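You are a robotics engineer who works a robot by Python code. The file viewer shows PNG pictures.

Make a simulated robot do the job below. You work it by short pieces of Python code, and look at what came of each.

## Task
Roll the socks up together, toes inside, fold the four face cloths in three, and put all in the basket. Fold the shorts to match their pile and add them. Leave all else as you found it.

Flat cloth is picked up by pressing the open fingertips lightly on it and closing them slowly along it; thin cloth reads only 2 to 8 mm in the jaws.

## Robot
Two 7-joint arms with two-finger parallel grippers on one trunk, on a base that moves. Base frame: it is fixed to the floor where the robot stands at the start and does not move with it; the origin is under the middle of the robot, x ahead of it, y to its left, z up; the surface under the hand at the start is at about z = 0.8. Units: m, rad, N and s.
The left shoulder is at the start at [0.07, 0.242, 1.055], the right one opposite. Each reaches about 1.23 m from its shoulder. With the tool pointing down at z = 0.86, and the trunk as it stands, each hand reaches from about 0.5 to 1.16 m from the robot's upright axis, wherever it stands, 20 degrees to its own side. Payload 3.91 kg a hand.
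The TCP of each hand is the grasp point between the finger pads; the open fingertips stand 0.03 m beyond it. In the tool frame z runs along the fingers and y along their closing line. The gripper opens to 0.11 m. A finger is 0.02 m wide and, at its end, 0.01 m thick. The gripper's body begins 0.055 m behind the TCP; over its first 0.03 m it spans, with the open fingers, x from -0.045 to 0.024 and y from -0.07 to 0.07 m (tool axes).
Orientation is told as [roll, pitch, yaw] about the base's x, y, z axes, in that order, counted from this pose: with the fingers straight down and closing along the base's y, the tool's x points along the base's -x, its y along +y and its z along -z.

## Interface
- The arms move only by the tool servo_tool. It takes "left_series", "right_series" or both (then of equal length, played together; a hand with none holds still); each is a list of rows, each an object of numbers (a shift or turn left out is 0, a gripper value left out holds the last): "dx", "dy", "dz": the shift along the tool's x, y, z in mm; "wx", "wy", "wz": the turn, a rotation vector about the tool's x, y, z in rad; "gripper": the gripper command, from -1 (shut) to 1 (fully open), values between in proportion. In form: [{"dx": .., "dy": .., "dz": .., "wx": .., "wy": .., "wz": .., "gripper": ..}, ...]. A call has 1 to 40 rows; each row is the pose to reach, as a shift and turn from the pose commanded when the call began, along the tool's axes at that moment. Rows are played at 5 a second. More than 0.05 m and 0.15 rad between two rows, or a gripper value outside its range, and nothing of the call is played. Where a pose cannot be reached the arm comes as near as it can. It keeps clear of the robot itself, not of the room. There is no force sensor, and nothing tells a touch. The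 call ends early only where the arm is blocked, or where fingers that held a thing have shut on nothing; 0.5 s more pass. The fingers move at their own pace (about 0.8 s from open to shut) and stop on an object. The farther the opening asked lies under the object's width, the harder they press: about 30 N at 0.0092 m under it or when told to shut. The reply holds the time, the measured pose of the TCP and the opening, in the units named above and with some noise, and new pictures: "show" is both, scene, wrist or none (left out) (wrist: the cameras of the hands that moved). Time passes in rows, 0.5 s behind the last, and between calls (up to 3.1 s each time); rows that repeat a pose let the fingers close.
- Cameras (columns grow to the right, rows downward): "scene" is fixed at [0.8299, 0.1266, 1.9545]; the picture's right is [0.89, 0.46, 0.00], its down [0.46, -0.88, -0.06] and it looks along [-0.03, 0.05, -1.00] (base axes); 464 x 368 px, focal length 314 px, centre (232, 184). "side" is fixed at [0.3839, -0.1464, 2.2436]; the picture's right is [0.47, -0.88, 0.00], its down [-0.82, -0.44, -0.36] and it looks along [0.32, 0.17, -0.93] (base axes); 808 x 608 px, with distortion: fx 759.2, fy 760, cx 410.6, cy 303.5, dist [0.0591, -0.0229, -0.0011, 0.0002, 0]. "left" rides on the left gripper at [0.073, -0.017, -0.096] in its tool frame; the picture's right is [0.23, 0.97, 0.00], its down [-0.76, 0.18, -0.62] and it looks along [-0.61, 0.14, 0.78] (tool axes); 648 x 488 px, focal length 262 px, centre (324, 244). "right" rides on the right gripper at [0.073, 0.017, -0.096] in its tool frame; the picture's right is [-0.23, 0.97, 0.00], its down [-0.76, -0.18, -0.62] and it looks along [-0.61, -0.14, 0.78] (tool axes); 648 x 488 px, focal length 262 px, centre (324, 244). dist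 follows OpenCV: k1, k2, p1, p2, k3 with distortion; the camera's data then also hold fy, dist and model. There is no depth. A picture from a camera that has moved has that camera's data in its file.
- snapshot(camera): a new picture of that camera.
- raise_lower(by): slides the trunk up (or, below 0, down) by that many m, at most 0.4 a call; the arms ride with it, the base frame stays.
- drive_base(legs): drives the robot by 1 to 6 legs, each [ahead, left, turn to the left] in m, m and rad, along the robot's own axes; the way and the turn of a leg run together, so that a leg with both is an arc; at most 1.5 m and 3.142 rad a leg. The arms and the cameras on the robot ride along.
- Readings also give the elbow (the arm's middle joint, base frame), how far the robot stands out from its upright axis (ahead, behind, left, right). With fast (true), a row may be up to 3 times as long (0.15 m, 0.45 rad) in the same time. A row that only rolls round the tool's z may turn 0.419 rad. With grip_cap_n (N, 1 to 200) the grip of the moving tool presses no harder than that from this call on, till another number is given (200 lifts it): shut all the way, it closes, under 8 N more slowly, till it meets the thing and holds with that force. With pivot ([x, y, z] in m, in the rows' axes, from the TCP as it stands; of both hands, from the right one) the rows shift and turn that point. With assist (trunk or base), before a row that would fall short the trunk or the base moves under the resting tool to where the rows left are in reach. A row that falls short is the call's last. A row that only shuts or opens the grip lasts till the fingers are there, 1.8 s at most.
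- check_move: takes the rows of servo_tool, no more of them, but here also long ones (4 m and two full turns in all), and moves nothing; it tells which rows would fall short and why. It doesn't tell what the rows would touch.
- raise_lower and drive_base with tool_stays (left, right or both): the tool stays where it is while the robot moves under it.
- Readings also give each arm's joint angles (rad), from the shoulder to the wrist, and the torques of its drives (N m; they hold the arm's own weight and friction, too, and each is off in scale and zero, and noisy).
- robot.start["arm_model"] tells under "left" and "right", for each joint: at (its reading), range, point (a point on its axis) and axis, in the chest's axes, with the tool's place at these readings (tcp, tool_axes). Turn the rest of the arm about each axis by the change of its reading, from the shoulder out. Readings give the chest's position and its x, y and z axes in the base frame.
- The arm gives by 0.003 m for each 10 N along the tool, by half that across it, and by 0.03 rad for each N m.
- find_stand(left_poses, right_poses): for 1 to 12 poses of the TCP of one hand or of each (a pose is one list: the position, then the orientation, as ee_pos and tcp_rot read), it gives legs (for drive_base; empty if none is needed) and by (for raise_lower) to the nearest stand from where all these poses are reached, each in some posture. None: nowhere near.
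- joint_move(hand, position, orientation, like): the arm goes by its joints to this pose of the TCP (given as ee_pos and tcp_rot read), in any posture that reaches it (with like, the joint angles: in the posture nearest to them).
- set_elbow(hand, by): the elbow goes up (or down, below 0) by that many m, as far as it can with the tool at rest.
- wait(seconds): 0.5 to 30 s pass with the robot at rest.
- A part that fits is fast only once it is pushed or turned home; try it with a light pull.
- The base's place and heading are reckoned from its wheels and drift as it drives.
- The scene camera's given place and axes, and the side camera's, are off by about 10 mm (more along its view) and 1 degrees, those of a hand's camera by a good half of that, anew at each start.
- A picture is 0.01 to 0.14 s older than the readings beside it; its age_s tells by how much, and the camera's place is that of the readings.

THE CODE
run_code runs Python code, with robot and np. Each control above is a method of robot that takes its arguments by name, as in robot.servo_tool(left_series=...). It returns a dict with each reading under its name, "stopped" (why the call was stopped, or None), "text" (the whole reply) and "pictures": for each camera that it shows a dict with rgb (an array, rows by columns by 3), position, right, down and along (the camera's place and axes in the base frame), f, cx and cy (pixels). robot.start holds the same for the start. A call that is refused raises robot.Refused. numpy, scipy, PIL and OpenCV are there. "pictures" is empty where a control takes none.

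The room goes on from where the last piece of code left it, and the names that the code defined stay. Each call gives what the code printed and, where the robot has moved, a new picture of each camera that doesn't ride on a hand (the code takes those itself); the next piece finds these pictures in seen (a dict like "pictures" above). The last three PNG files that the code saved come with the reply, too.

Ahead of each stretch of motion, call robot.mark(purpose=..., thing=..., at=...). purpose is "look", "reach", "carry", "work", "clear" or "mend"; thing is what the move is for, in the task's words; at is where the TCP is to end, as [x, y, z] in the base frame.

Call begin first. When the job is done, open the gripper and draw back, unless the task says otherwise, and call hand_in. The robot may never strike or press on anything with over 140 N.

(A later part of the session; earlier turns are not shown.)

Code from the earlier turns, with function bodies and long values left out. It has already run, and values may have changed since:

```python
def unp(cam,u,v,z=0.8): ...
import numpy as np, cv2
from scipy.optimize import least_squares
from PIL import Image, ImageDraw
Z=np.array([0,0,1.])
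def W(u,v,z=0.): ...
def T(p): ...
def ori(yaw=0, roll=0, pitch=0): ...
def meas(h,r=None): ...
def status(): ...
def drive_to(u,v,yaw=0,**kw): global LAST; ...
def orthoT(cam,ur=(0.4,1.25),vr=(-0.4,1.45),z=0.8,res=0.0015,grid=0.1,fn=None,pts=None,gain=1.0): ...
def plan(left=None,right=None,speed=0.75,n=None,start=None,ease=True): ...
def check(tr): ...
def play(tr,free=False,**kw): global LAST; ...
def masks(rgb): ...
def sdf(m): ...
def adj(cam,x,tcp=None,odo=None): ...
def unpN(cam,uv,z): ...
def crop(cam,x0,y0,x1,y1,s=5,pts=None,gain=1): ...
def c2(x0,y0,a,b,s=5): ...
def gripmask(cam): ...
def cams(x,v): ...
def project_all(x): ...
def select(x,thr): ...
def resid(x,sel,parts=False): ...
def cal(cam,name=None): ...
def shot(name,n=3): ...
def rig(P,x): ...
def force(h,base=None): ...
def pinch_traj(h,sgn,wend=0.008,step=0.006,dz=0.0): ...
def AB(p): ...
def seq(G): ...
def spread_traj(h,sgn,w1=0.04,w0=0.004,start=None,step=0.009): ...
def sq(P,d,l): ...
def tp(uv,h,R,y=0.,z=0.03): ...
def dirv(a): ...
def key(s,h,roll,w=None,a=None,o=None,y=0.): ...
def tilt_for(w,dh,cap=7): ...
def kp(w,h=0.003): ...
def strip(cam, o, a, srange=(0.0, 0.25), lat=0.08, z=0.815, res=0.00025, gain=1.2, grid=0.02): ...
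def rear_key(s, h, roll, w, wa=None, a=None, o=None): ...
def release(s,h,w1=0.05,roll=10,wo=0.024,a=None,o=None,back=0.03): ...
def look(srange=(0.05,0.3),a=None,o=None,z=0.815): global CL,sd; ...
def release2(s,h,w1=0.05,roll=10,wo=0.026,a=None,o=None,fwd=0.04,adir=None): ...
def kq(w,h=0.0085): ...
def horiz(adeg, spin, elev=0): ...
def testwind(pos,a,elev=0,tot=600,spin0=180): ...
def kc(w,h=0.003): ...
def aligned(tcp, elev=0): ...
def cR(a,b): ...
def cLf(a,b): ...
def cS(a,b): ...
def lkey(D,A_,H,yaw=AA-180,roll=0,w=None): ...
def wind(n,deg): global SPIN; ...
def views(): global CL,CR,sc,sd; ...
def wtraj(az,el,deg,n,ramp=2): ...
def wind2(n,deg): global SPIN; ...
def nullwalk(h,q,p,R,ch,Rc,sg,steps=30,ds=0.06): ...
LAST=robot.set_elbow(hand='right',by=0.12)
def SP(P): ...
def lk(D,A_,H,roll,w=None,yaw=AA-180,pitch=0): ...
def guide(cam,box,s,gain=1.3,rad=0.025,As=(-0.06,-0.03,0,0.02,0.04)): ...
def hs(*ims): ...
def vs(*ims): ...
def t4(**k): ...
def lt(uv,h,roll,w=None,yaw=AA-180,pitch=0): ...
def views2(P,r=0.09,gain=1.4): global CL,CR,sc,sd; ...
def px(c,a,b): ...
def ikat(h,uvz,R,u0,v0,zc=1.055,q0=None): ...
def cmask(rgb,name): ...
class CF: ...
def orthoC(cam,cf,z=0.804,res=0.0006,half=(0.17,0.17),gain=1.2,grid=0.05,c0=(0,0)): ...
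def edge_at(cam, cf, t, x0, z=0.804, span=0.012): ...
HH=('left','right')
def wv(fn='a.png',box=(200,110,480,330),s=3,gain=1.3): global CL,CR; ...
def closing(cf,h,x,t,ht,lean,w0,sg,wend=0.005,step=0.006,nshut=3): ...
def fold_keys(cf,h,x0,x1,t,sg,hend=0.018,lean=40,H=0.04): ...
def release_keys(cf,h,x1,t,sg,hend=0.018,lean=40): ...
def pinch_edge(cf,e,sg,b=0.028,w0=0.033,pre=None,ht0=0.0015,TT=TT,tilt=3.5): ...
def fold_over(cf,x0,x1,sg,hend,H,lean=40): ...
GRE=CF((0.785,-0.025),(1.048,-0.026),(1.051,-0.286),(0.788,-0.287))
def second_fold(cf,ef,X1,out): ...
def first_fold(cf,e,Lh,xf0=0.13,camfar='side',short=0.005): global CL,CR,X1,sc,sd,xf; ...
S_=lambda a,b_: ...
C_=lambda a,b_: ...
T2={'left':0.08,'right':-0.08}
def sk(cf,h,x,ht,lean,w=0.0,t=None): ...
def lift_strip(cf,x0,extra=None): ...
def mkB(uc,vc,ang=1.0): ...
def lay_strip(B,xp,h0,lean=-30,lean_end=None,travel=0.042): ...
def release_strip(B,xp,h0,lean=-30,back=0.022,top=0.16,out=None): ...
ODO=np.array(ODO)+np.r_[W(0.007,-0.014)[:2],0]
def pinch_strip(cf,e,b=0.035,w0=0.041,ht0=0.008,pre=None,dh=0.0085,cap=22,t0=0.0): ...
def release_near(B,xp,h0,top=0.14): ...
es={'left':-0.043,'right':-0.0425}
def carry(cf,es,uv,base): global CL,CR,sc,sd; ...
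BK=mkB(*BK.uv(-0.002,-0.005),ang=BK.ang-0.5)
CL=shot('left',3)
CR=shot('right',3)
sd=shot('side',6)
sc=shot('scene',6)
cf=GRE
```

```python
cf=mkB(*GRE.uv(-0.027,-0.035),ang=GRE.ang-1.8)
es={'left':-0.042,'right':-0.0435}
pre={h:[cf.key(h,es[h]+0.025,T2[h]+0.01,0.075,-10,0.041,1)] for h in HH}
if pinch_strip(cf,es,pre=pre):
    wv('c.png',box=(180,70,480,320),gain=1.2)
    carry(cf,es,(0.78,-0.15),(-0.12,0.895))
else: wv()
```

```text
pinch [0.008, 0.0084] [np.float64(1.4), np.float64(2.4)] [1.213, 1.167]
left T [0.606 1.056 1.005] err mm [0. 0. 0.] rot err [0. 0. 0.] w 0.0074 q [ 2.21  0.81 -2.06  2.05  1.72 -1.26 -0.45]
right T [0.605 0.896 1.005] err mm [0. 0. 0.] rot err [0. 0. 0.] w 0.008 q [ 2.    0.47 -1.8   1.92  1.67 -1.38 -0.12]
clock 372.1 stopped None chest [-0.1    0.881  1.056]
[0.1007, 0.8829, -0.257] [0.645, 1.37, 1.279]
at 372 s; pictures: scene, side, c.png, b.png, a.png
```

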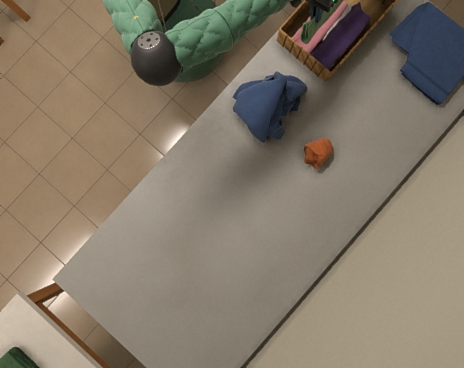

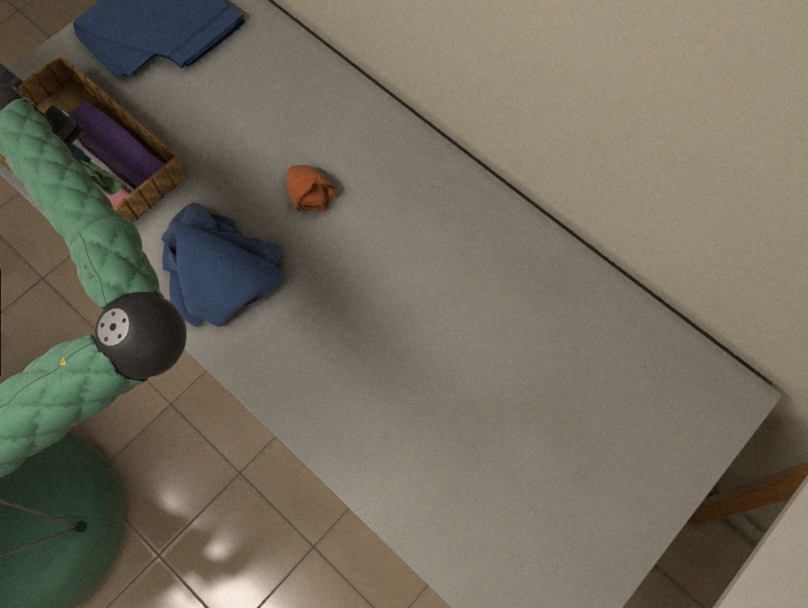

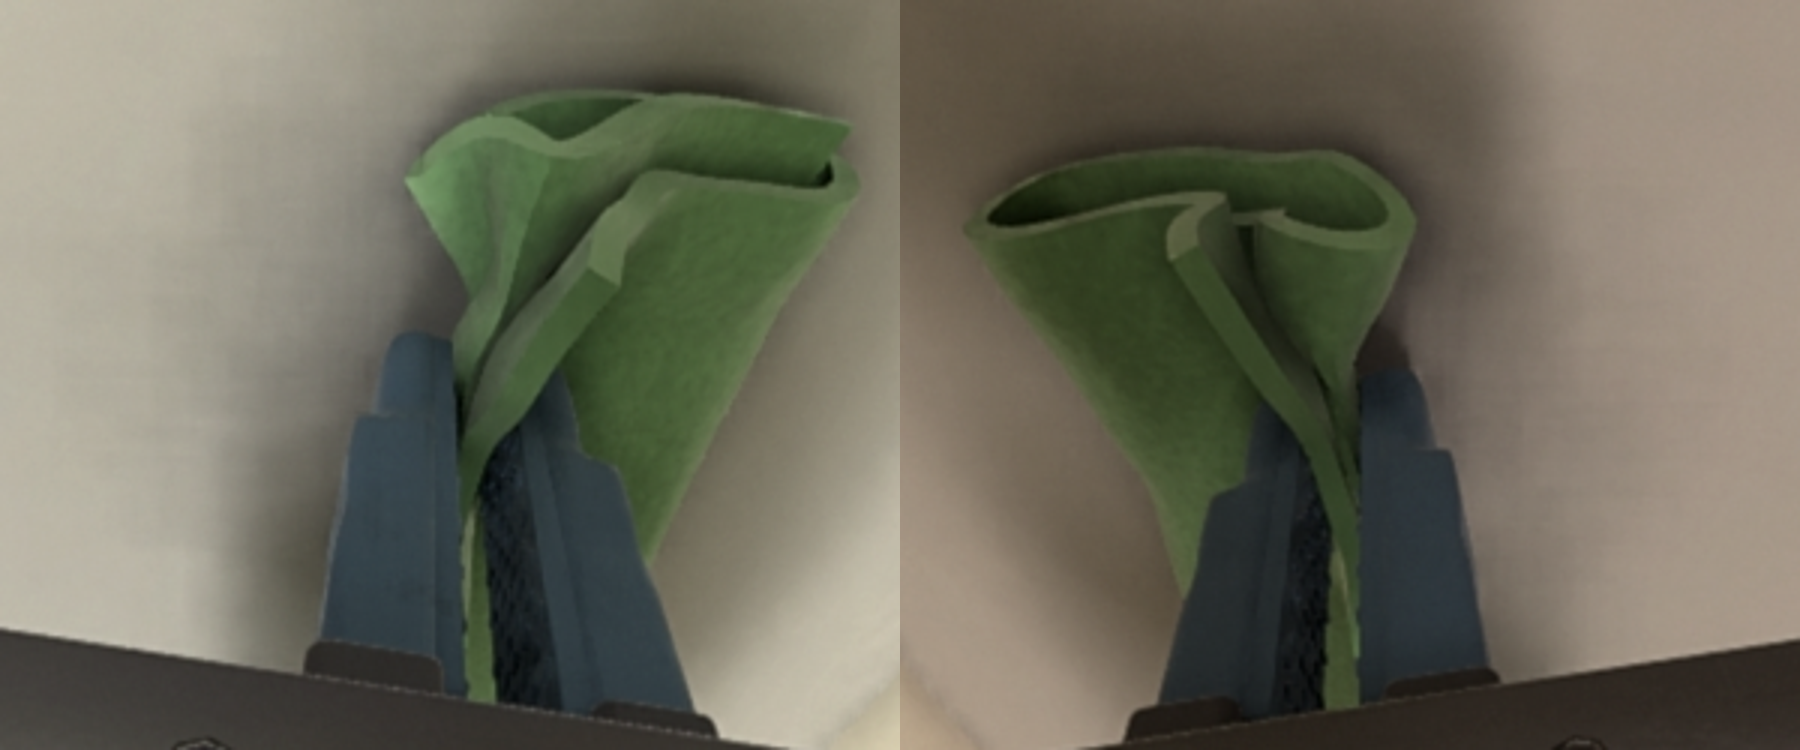

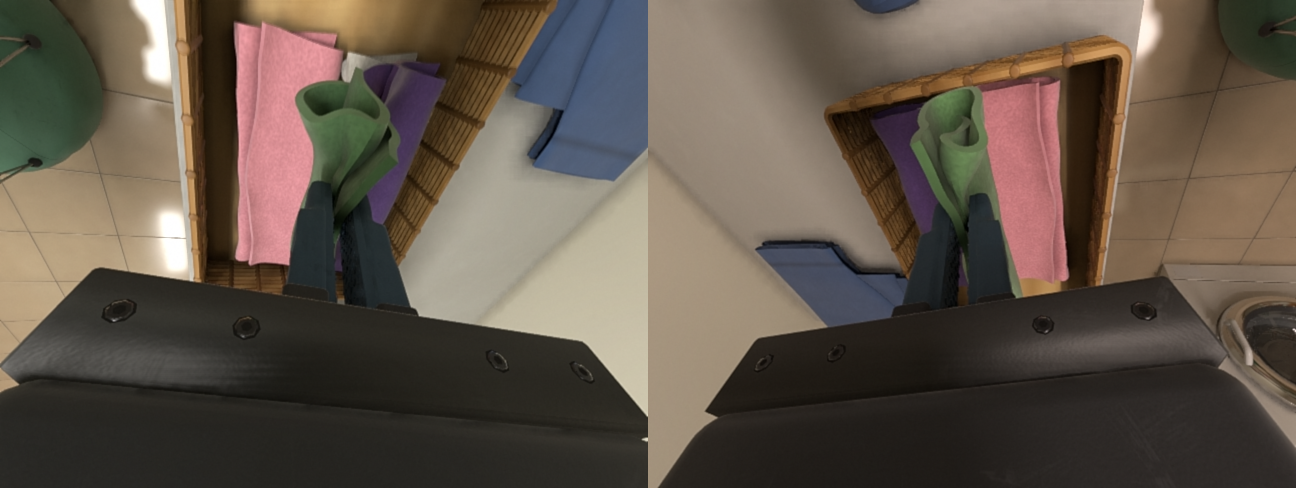

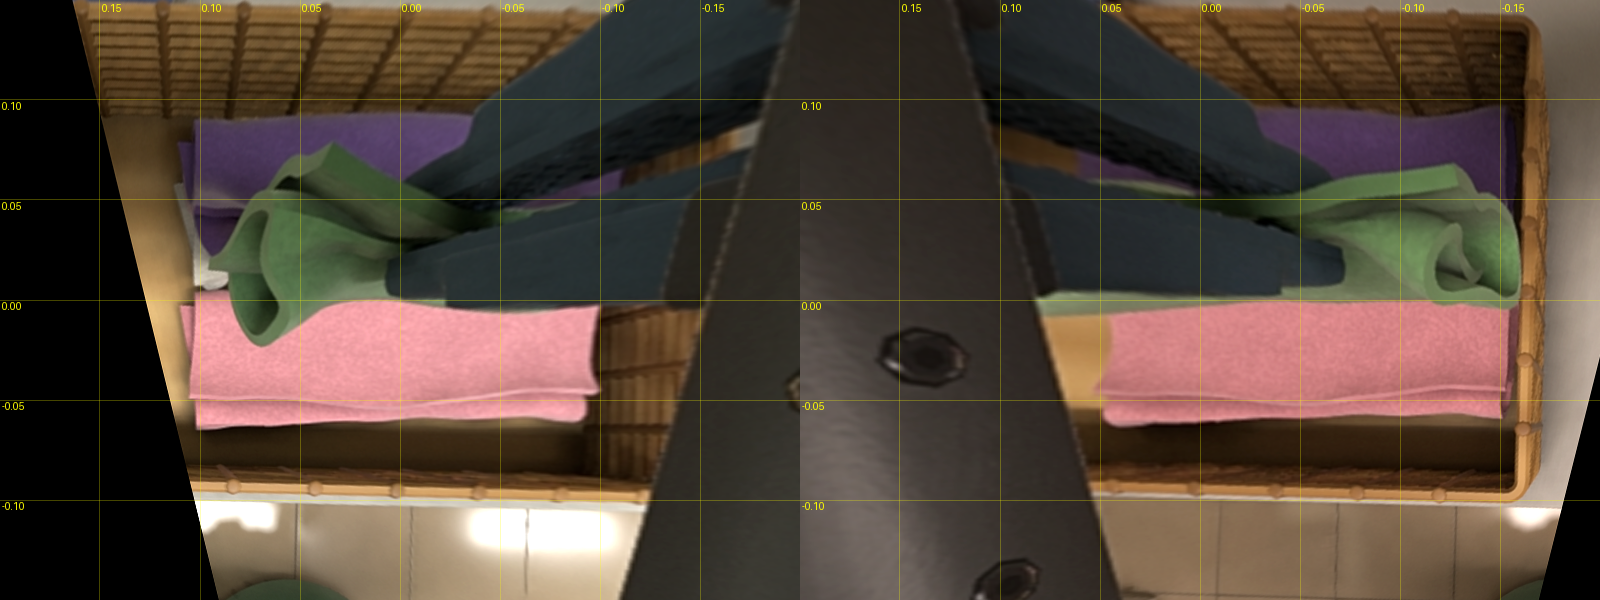

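```python
BK=mkB(*BK.uv(0.025,-0.018),ang=BK.ang-1.4)
if lay_strip(BK,-0.051,0.022,lean=-26,lean_end=-20,travel=0.03):
    status(); wv('c.png',box=(140,40,520,320),s=2,gain=1.2)
    release_near(BK,-0.051,0.022,top=0.15); status(); wv(box=(130,0,530,320),s=2,gain=1.1)
    hs(orthoC(CL,BK,z=0.84,gain=1.1,half=(0.14,0.24),res=0.0006),orthoC(CR,BK,z=0.84,gain=1.1,half=(0.14,0.24),res=0.0006)).save('b.png')
```

```text
left T [0.588 1.077 0.864] err mm [0.1 0.5 0.4] rot err [-0.003 -0.004  0.001] w 0.0072 q [ 2.06  0.86 -2.18  2.17  1.35 -1.09 -0.28]
right T [0.578 0.918 0.864] err mm [0.5 0.8 0.2] rot err [-0.002 -0.001  0.001] w 0.008 q [ 1.89  0.4  -1.93  2.02  1.36 -1.27  0.14]
clock 375.6 stopped None chest [-0.1    0.882  1.056]
left T [0.598 1.076 0.975] err mm [ 0.3  0.5 -0.6] rot err [-0.003 -0.    -0.002] w 0.0413 q [ 2.18  0.84 -2.09  2.06  1.74 -1.26 -0.51]
right T [0.587 0.917 0.976] err mm [ 0.2  0.5 -0.4] rot err [ 0.001 -0.002  0.003] w 0.0408 q [ 1.96  0.43 -1.8   1.92  1.7  -1.38 -0.07]
clock 378.0 stopped None chest [-0.1    0.882  1.057]
at 378 s; pictures: scene, side, c.png, a.png, b.png
```

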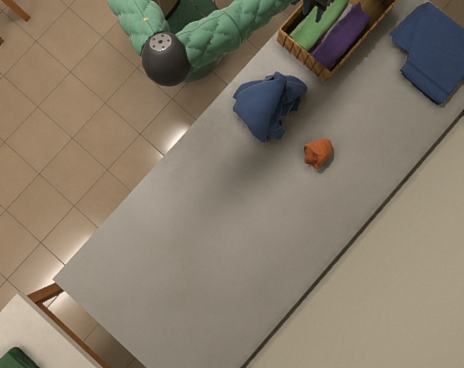

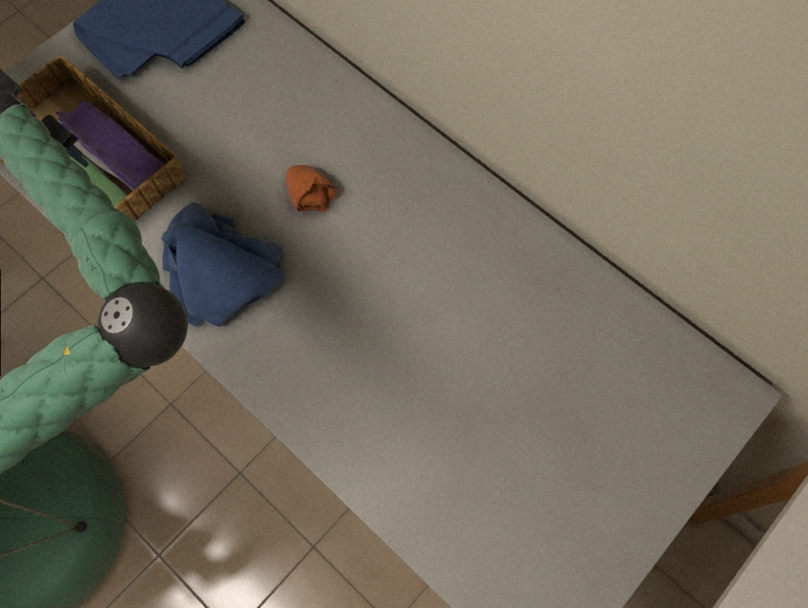

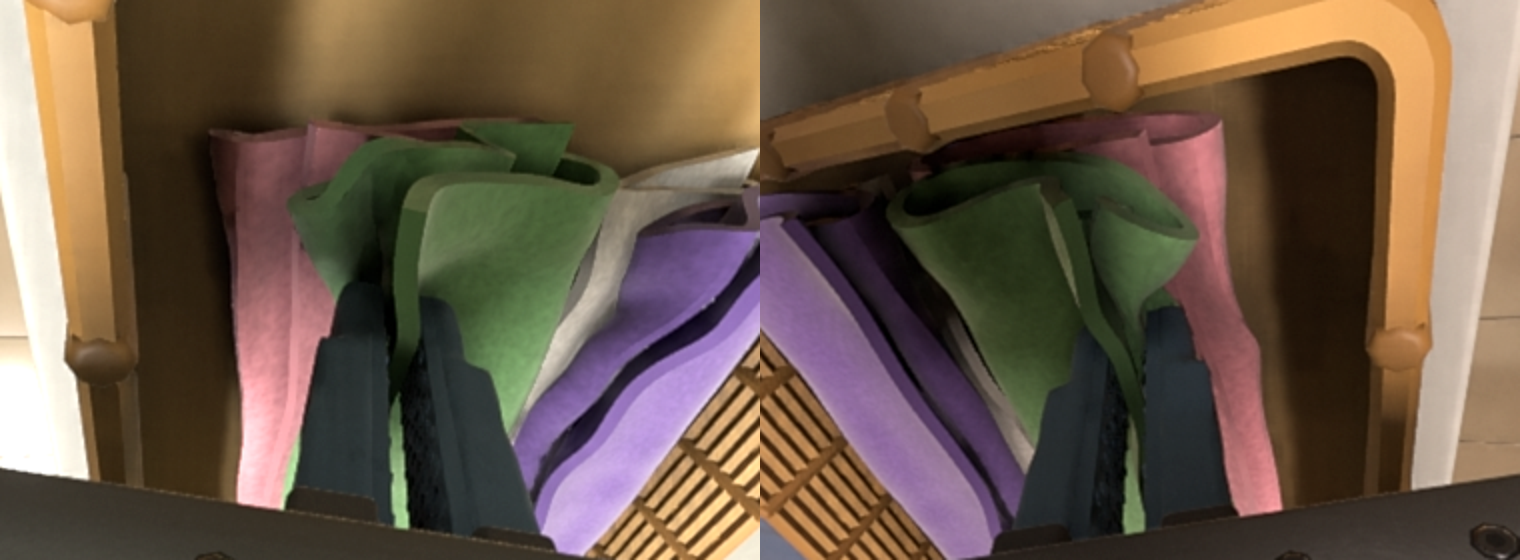

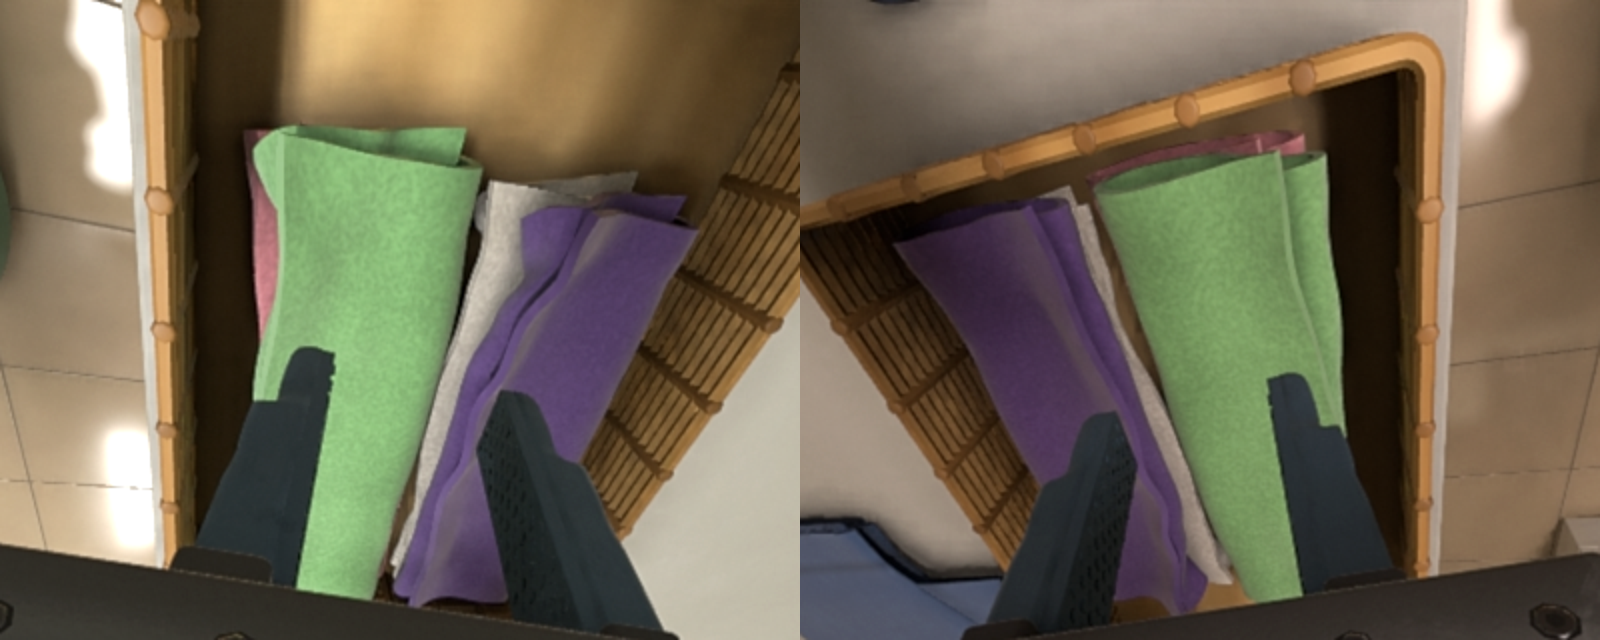

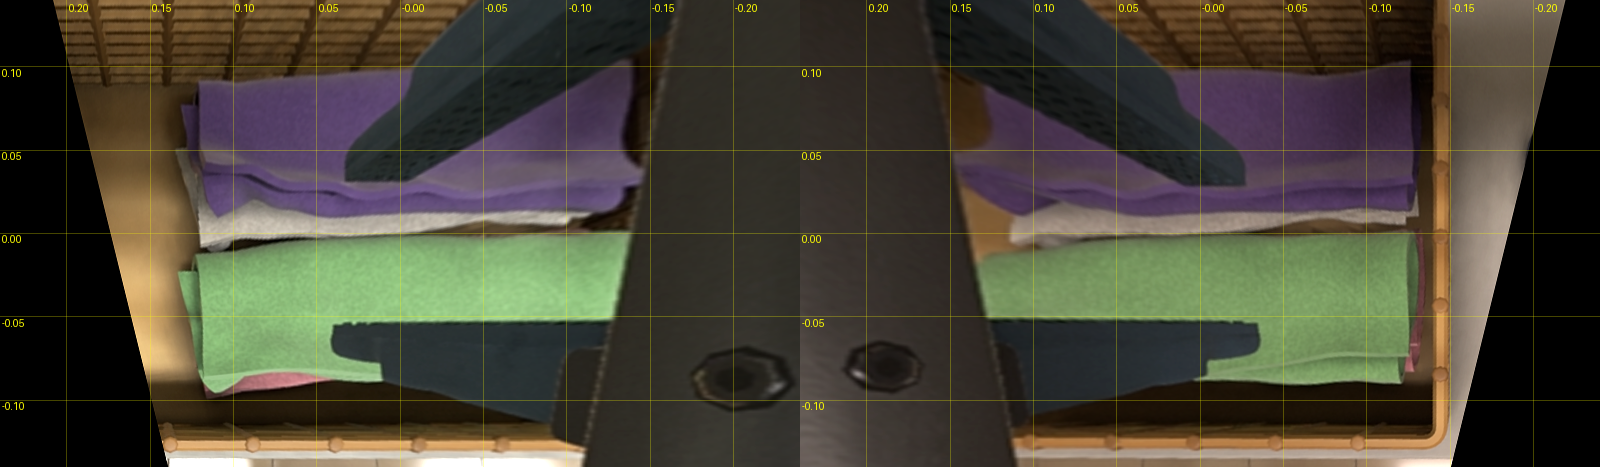

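```python
def set_odo(pairs):
    # pairs: (uv seen by the fixed cameras with the present ODO, uv seen by hand cameras)
    global ODO
    A=np.array([W(*p[0])[:2] for p in pairs]);B=np.array([W(*p[1])[:2] for p in pairs]); c0=np.array([0.8,0.3])
    R2=lambda a:np.array([[np.cos(a),-np.sin(a)],[np.sin(a),np.cos(a)]])
    raw=(A-c0)@R2(ODO[2]).T+c0+ODO[:2]
    s=least_squares(lambda o:(((raw-c0-o[:2])@R2(-o[2]).T+c0)-B).ravel(),ODO); ODO=s.x; print('ODO',ODO.round(4),np.abs(s.fun).max())
sd=shot('side',8); sc=shot('scene',8)
rimFR=T(unp(sd,*c2(0,40,872,577,5),0.877))[:2]; rimFL=T(unp(sd,*c2(0,40,303,87,5),0.877))[:2]; rimNR=T(unp(sd,*c2(0,40,413,960,5),0.877))[:2]
print(rimFR,rimFL,rimNR,[BK.st(p) for p in (rimFR,rimFL,rimNR)])
hs(orthoC(CL,BK,z=0.877,gain=1.1,half=(0.15,0.24),res=0.0006),orthoC(CR,BK,z=0.877,gain=1.1,half=(0.15,0.24),res=0.0006)).save('b.png')
st=robot.start['pictures']['side']; 
crop(st,200,100,480,400,3,gain=1.3).save('a.png')
```

```text
[0.735 0.886] [0.74  1.246] [0.497 0.889] [array([ 0.094, -0.1  ]), array([0.075, 0.259]), array([-0.144, -0.113])]
at 378 s; pictures: b.png, a.png
```

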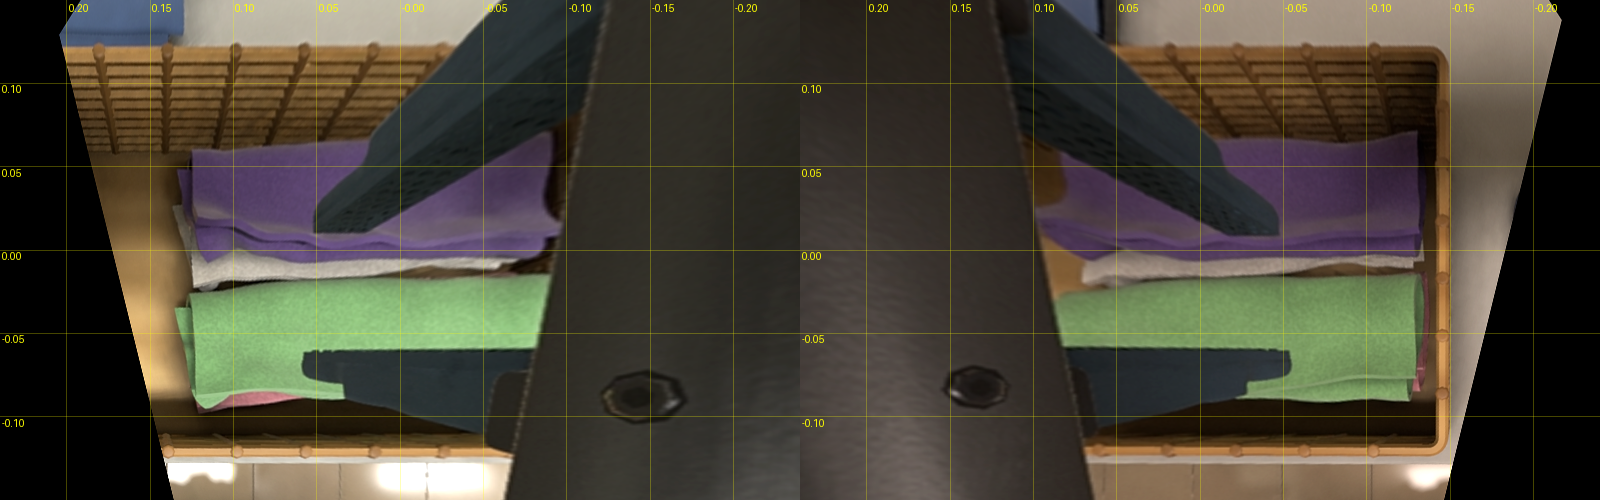

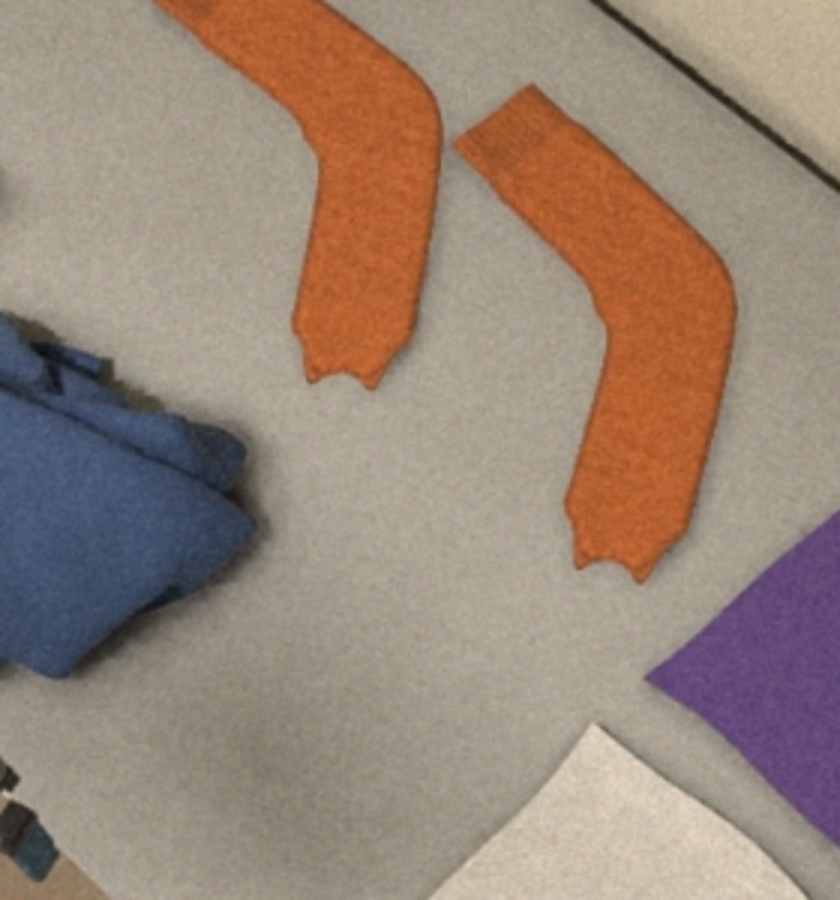

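```python
set_odo([(rimFR,BK.uv(0.118,-0.144)),(rimNR,BK.uv(-0.119,-0.143)),(rimFL,BK.uv(0.119,0.216))])
sd=shot('side',8); sc=shot('scene',8)
hs(*[orthoT(c,(0.8,1.02),(0.5,0.72),z=0.83,res=0.0003,grid=0.025,gain=1.4) for c in (sd,sc)]).save('a.png')
hs(*[orthoT(c,(0.45,0.82),(0.43,0.85),z=0.82,res=0.0005,grid=0.05,gain=1.7) for c in (sd,sc)]).save('b.png')
```

```text
ODO [0.017 0.041 0.057] 0.0008721155510097445
at 378 s; pictures: a.png, b.png
```

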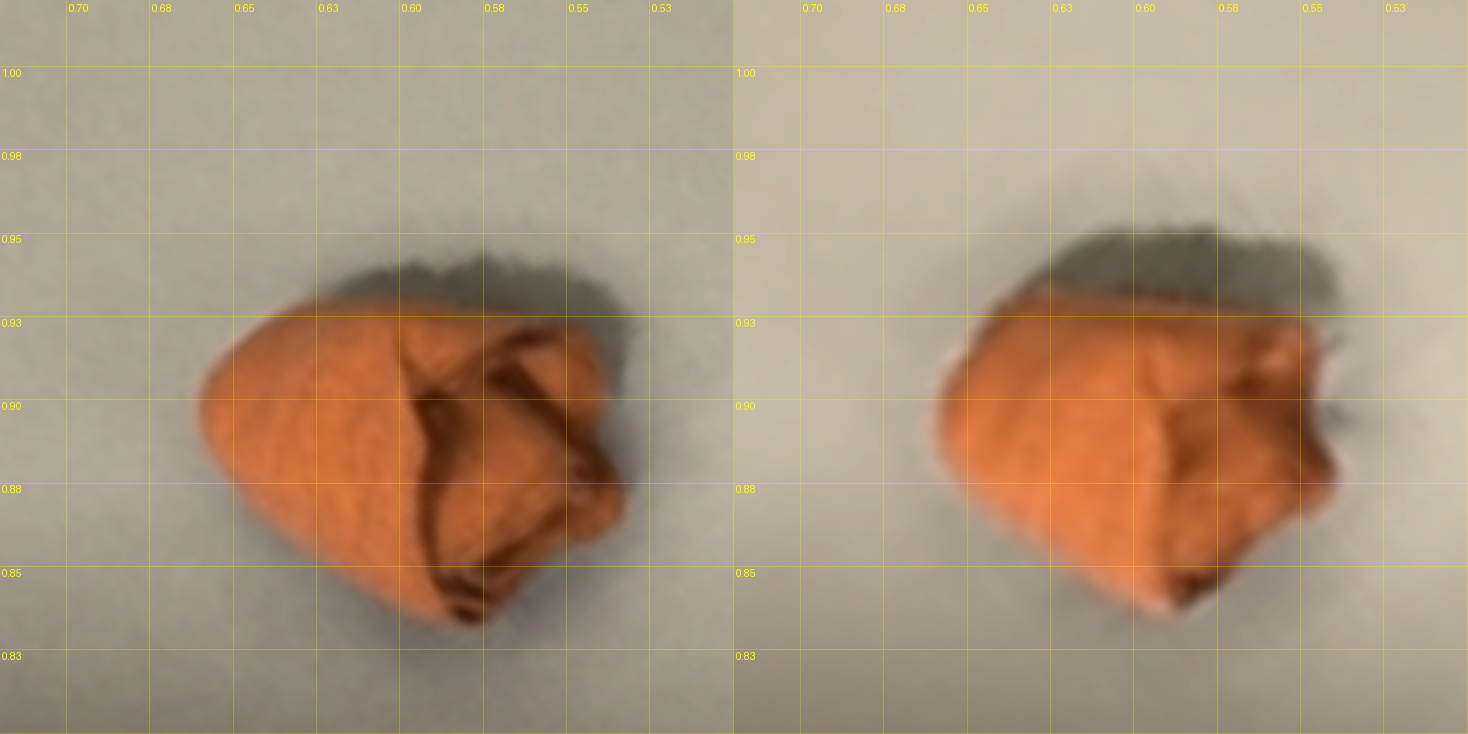

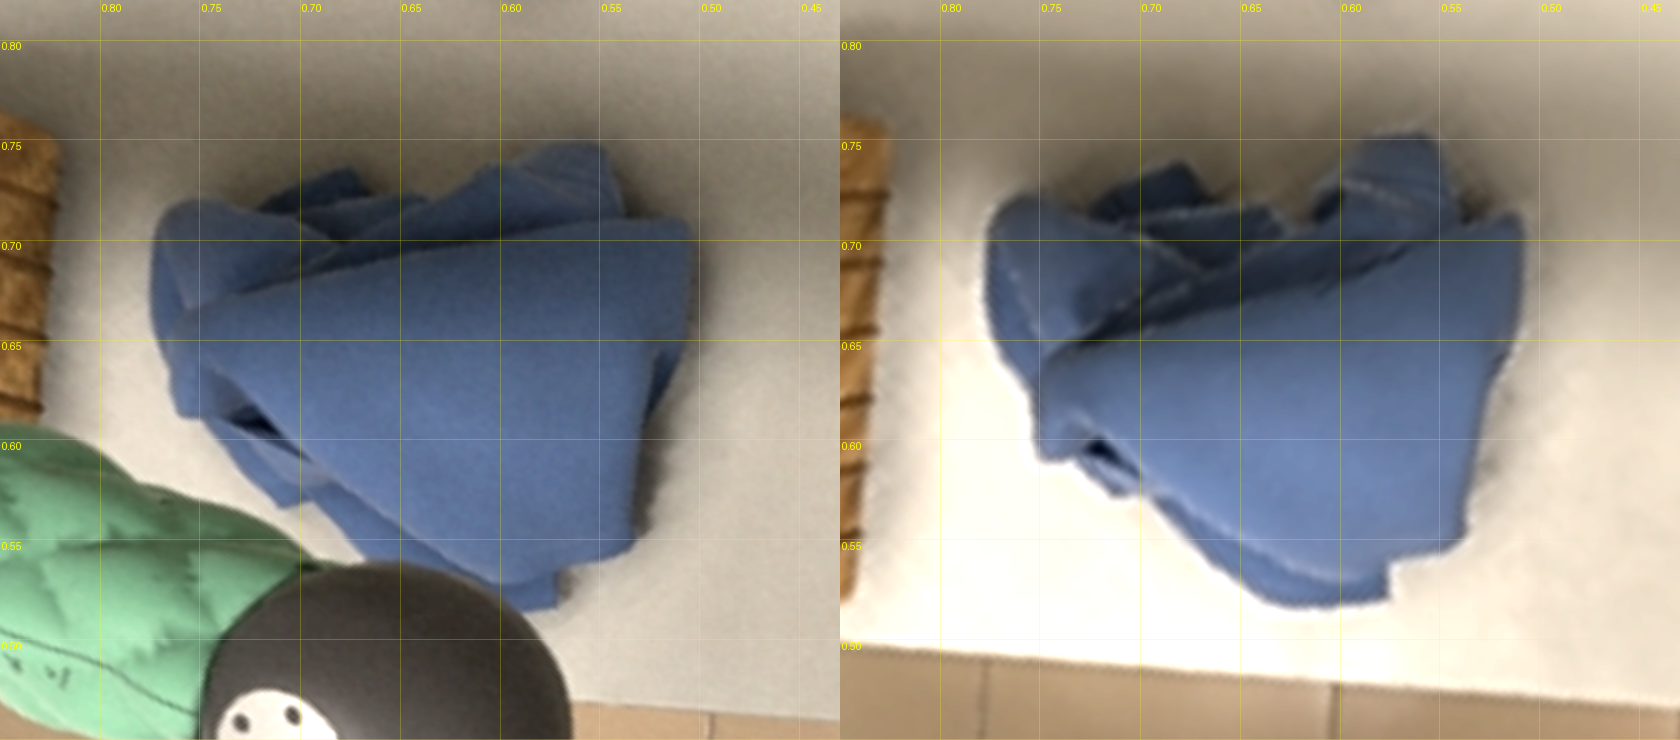

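```python
robot.mark(purpose='reach',thing='socks',at=W(0.888,0.605,0.92).tolist())
drive_to(0.07,0.76,-4); status()
kl=[(W(0.85,0.70,0.965),ori(-102),0.1),(W(0.888,0.605,0.93),ori(-107),0.11)]
kr=[(W(0.72,0.55,0.99),ori(88),0.04),(W(0.68,0.30,0.99),ori(86),0.04)]
tr=plan(left=kl,right=kr,speed=0.75); check(tr)
play(tr); status(); print(LAST['left_elbow'],LAST['right_elbow'])
CL=shot('left',3);CR=shot('right',3);sd=shot('side',6); sc=shot('scene',6)
hs(Image.fromarray(CL['rgb']),Image.fromarray(CR['rgb'])).save('b.png')
hs(*[orthoT(c,(0.8,1.02),(0.5,0.72),z=0.83,res=0.0003,grid=0.025,gain=1.2) for c in (CL,sd)]).save('a.png')
```

```text
left T [0.784 0.92  0.977] err mm [0. 0. 0.] rot err [0. 0. 0.] w 0.0413 q [ 2.19  0.84 -2.09  2.06  1.74 -1.26 -0.51]
right T [0.764 0.761 0.977] err mm [0. 0. 0.] rot err [0. 0. 0.] w 0.0408 q [ 1.96  0.43 -1.8   1.92  1.7  -1.38 -0.07]
clock 380.6 stopped None chest [0.078 0.762 1.057]
every row is in reach
left T [0.889 0.604 0.929] err mm [ 1.3 -0.9 -0.8] rot err [0.003 0.004 0.001] w 0.1097 q [ 1.94  0.22 -1.96  1.46  1.97 -1.32 -0.68]
right T [0.681 0.298 0.988] err mm [ 1.2 -1.5 -2. ] rot err [0.005 0.    0.002] w 0.0408 q [ 2.04  1.25 -1.85  2.06  1.77 -1.64 -0.78]
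clock 384.4 stopped None chest [0.078 0.756 1.057]
[0.894, 0.858, 1.237] [0.267, -0.066, 1.139]
at 384 s; pictures: scene, side, b.png, a.png
```

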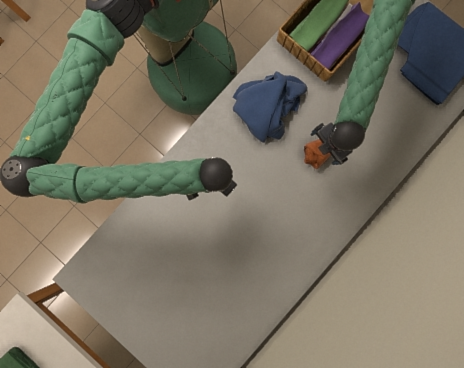

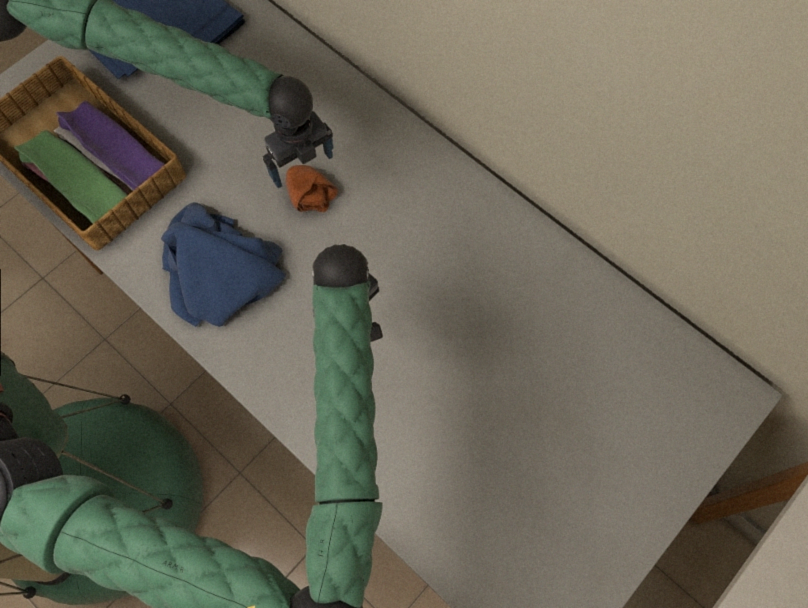

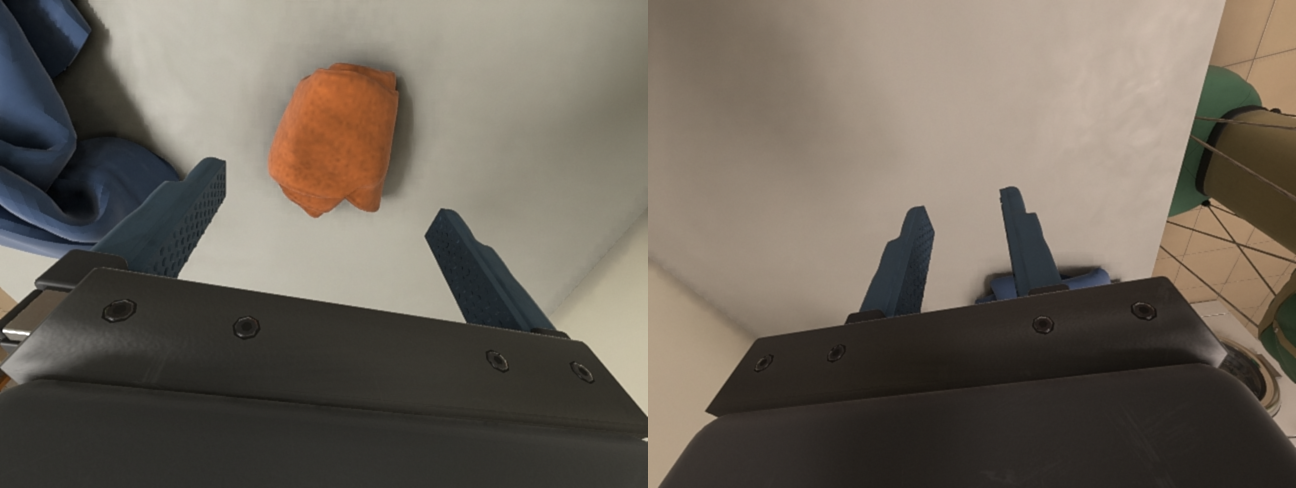

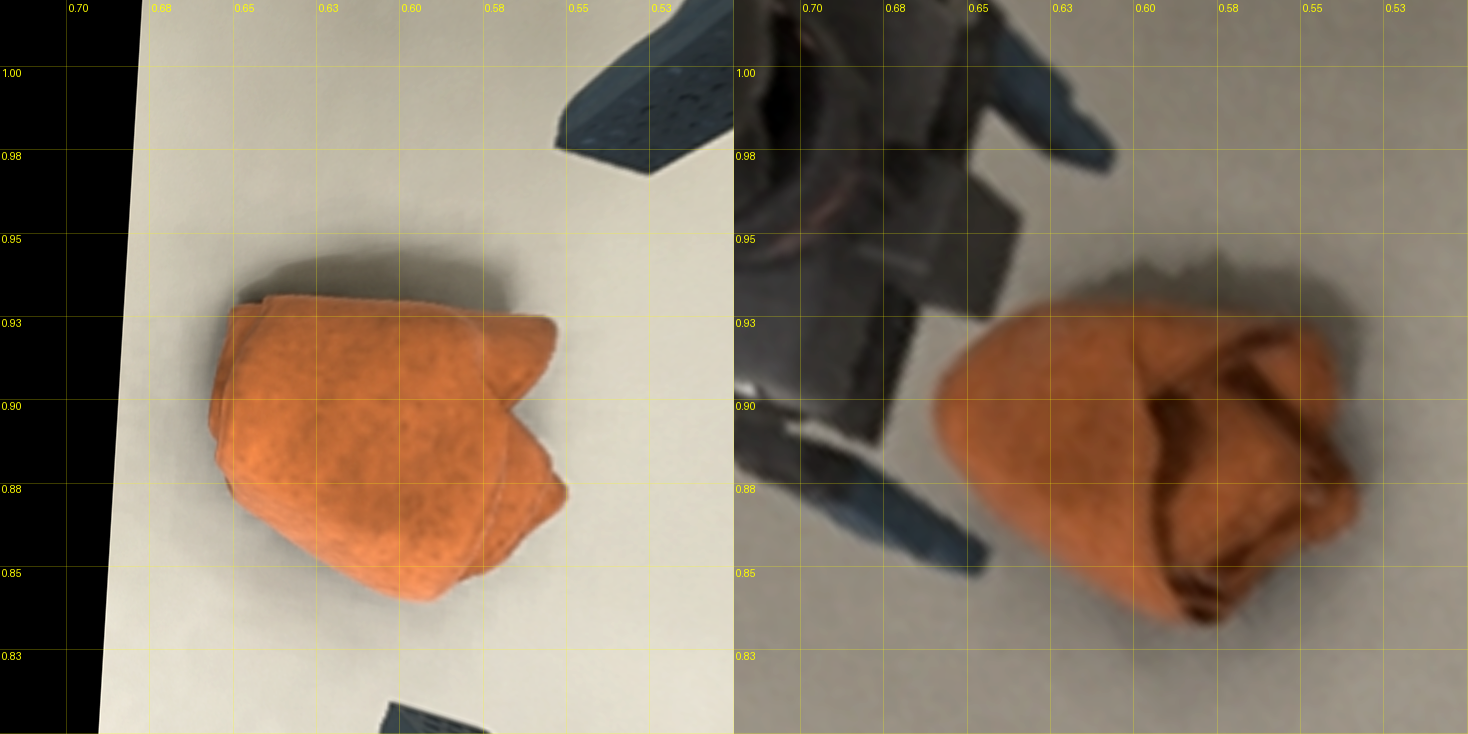

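```python
R=ori(-107); G=np.array([0.889,0.607])
tr=plan(left=[(W(*G,0.8+0.06+0.03),R,0.11),(W(*G,0.8+0.015+0.03),R,0.11)],n=5)
tr['left']+=[(tr['left'][-1][0],R,w) for w in (0.0,0.0)]
robot.mark(purpose='reach',thing='socks',at=tr['left'][-1][0].tolist())
play(tr,grip_cap_n=9); status(); views2(W(*G,0.84),gain=1.2)
```

```text
left T [0.89  0.606 0.844] err mm [ 0.7 -1.5 -0.8] rot err [0.001 0.002 0.003] w 0.0317 q [ 1.85  0.21 -2.    1.47  1.9  -1.24 -0.66]
right T [0.681 0.298 0.988] err mm [ 1.2 -1.8 -2.1] rot err [ 0.005 -0.002  0.002] w 0.0408 q [ 2.04  1.25 -1.85  2.06  1.77 -1.64 -0.78]
clock 391.5 stopped None chest [0.078 0.755 1.056]
at 392 s; pictures: scene, side, a.png, b.png
```

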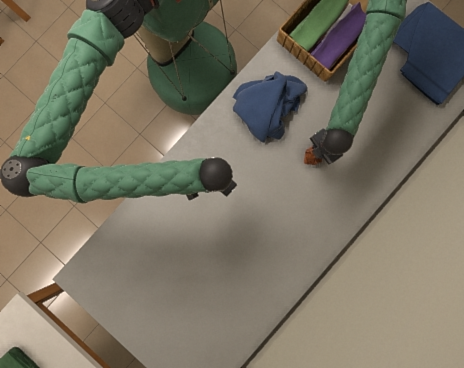

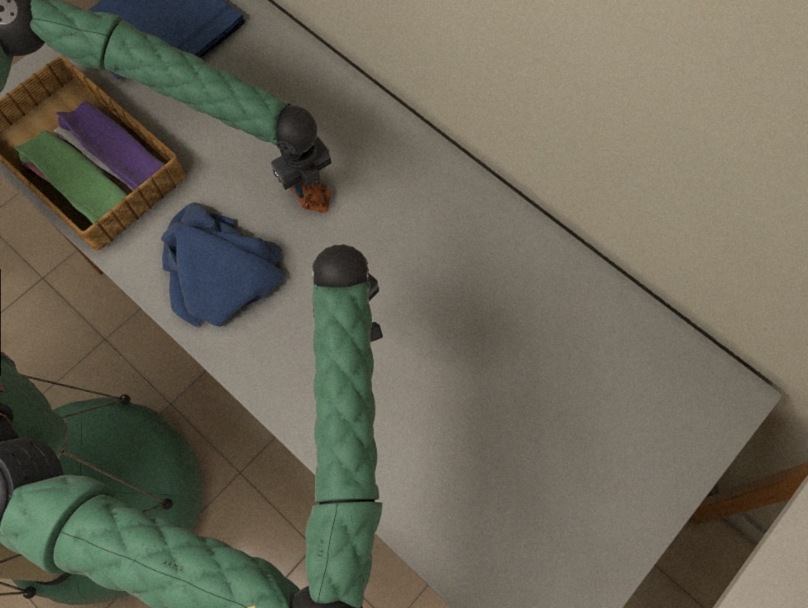

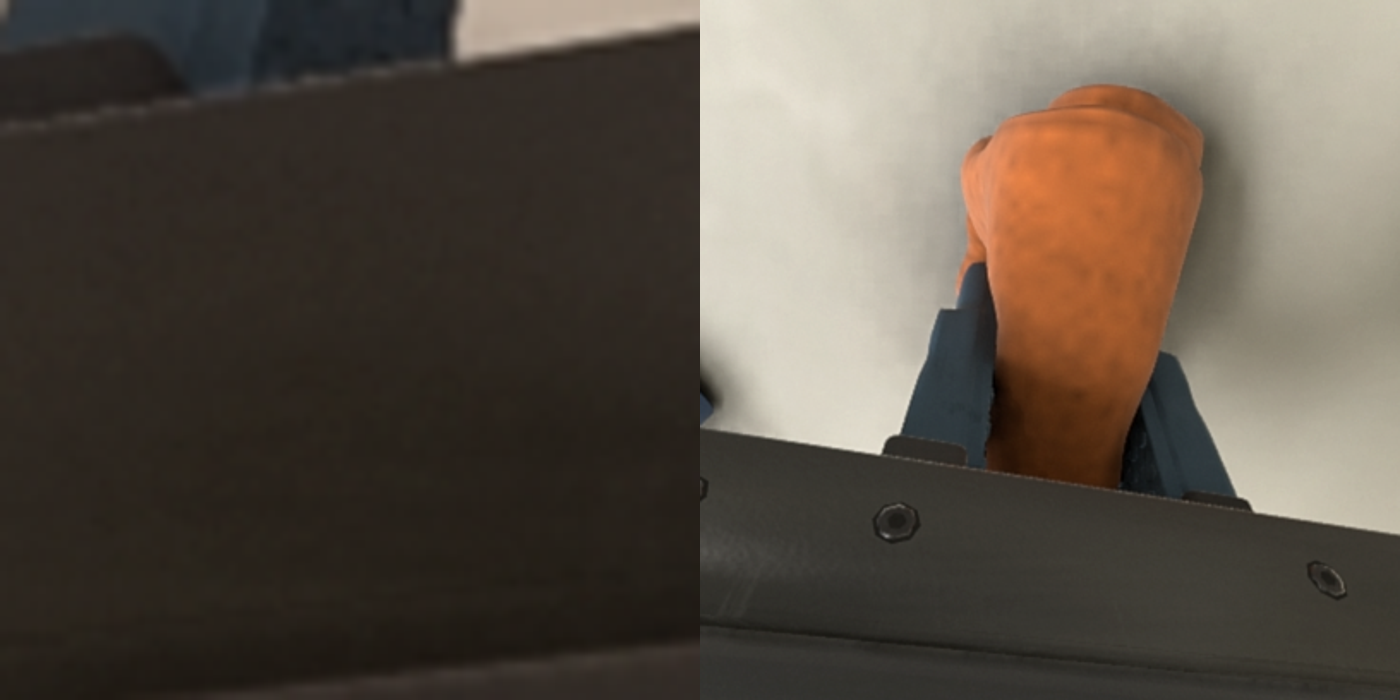

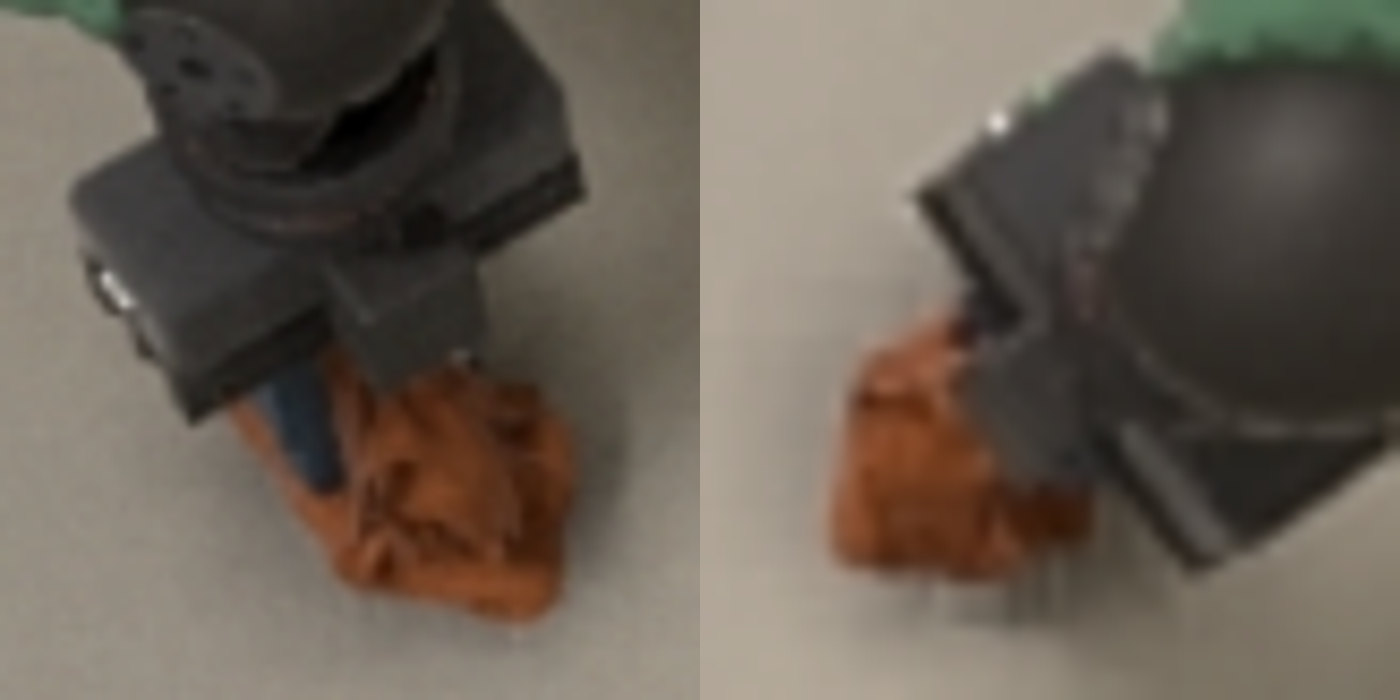

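```python
S=BK.uv(0.0,0.172); print(S,BK.ang)
tr=plan(left=[(W(*G,0.845+0.07),ori(-105),0.0),(W(0.87,0.66,1.0),ori(-92),0.0)],n=6)
robot.mark(purpose='carry',thing='socks',at=W(*S,1.01).tolist())
ok=play(tr); status(); views2(meas('left')[0]-Z*0.03,gain=1.2)
if ok and LAST['left_gripper_width']>0.01:
    crop(CL,200,60,480,330,3,gain=1.2).save('a.png')
```

```text
[0.66  1.164] -3.94999999999996
left T [0.871 0.66  1.   ] err mm [ 1.2 -0.4 -0.2] rot err [-0.001 -0.002 -0.003] w 0.0248 q [ 2.04  0.32 -1.96  1.56  2.02 -1.36 -0.44]
right T [0.681 0.299 0.988] err mm [ 1.1 -1.  -1.9] rot err [ 0.005 -0.002  0.002] w 0.0408 q [ 2.03  1.25 -1.85  2.06  1.77 -1.64 -0.78]
clock 394.1 stopped None chest [0.078 0.756 1.057]
at 394 s; pictures: scene, side, b.png, a.png
```

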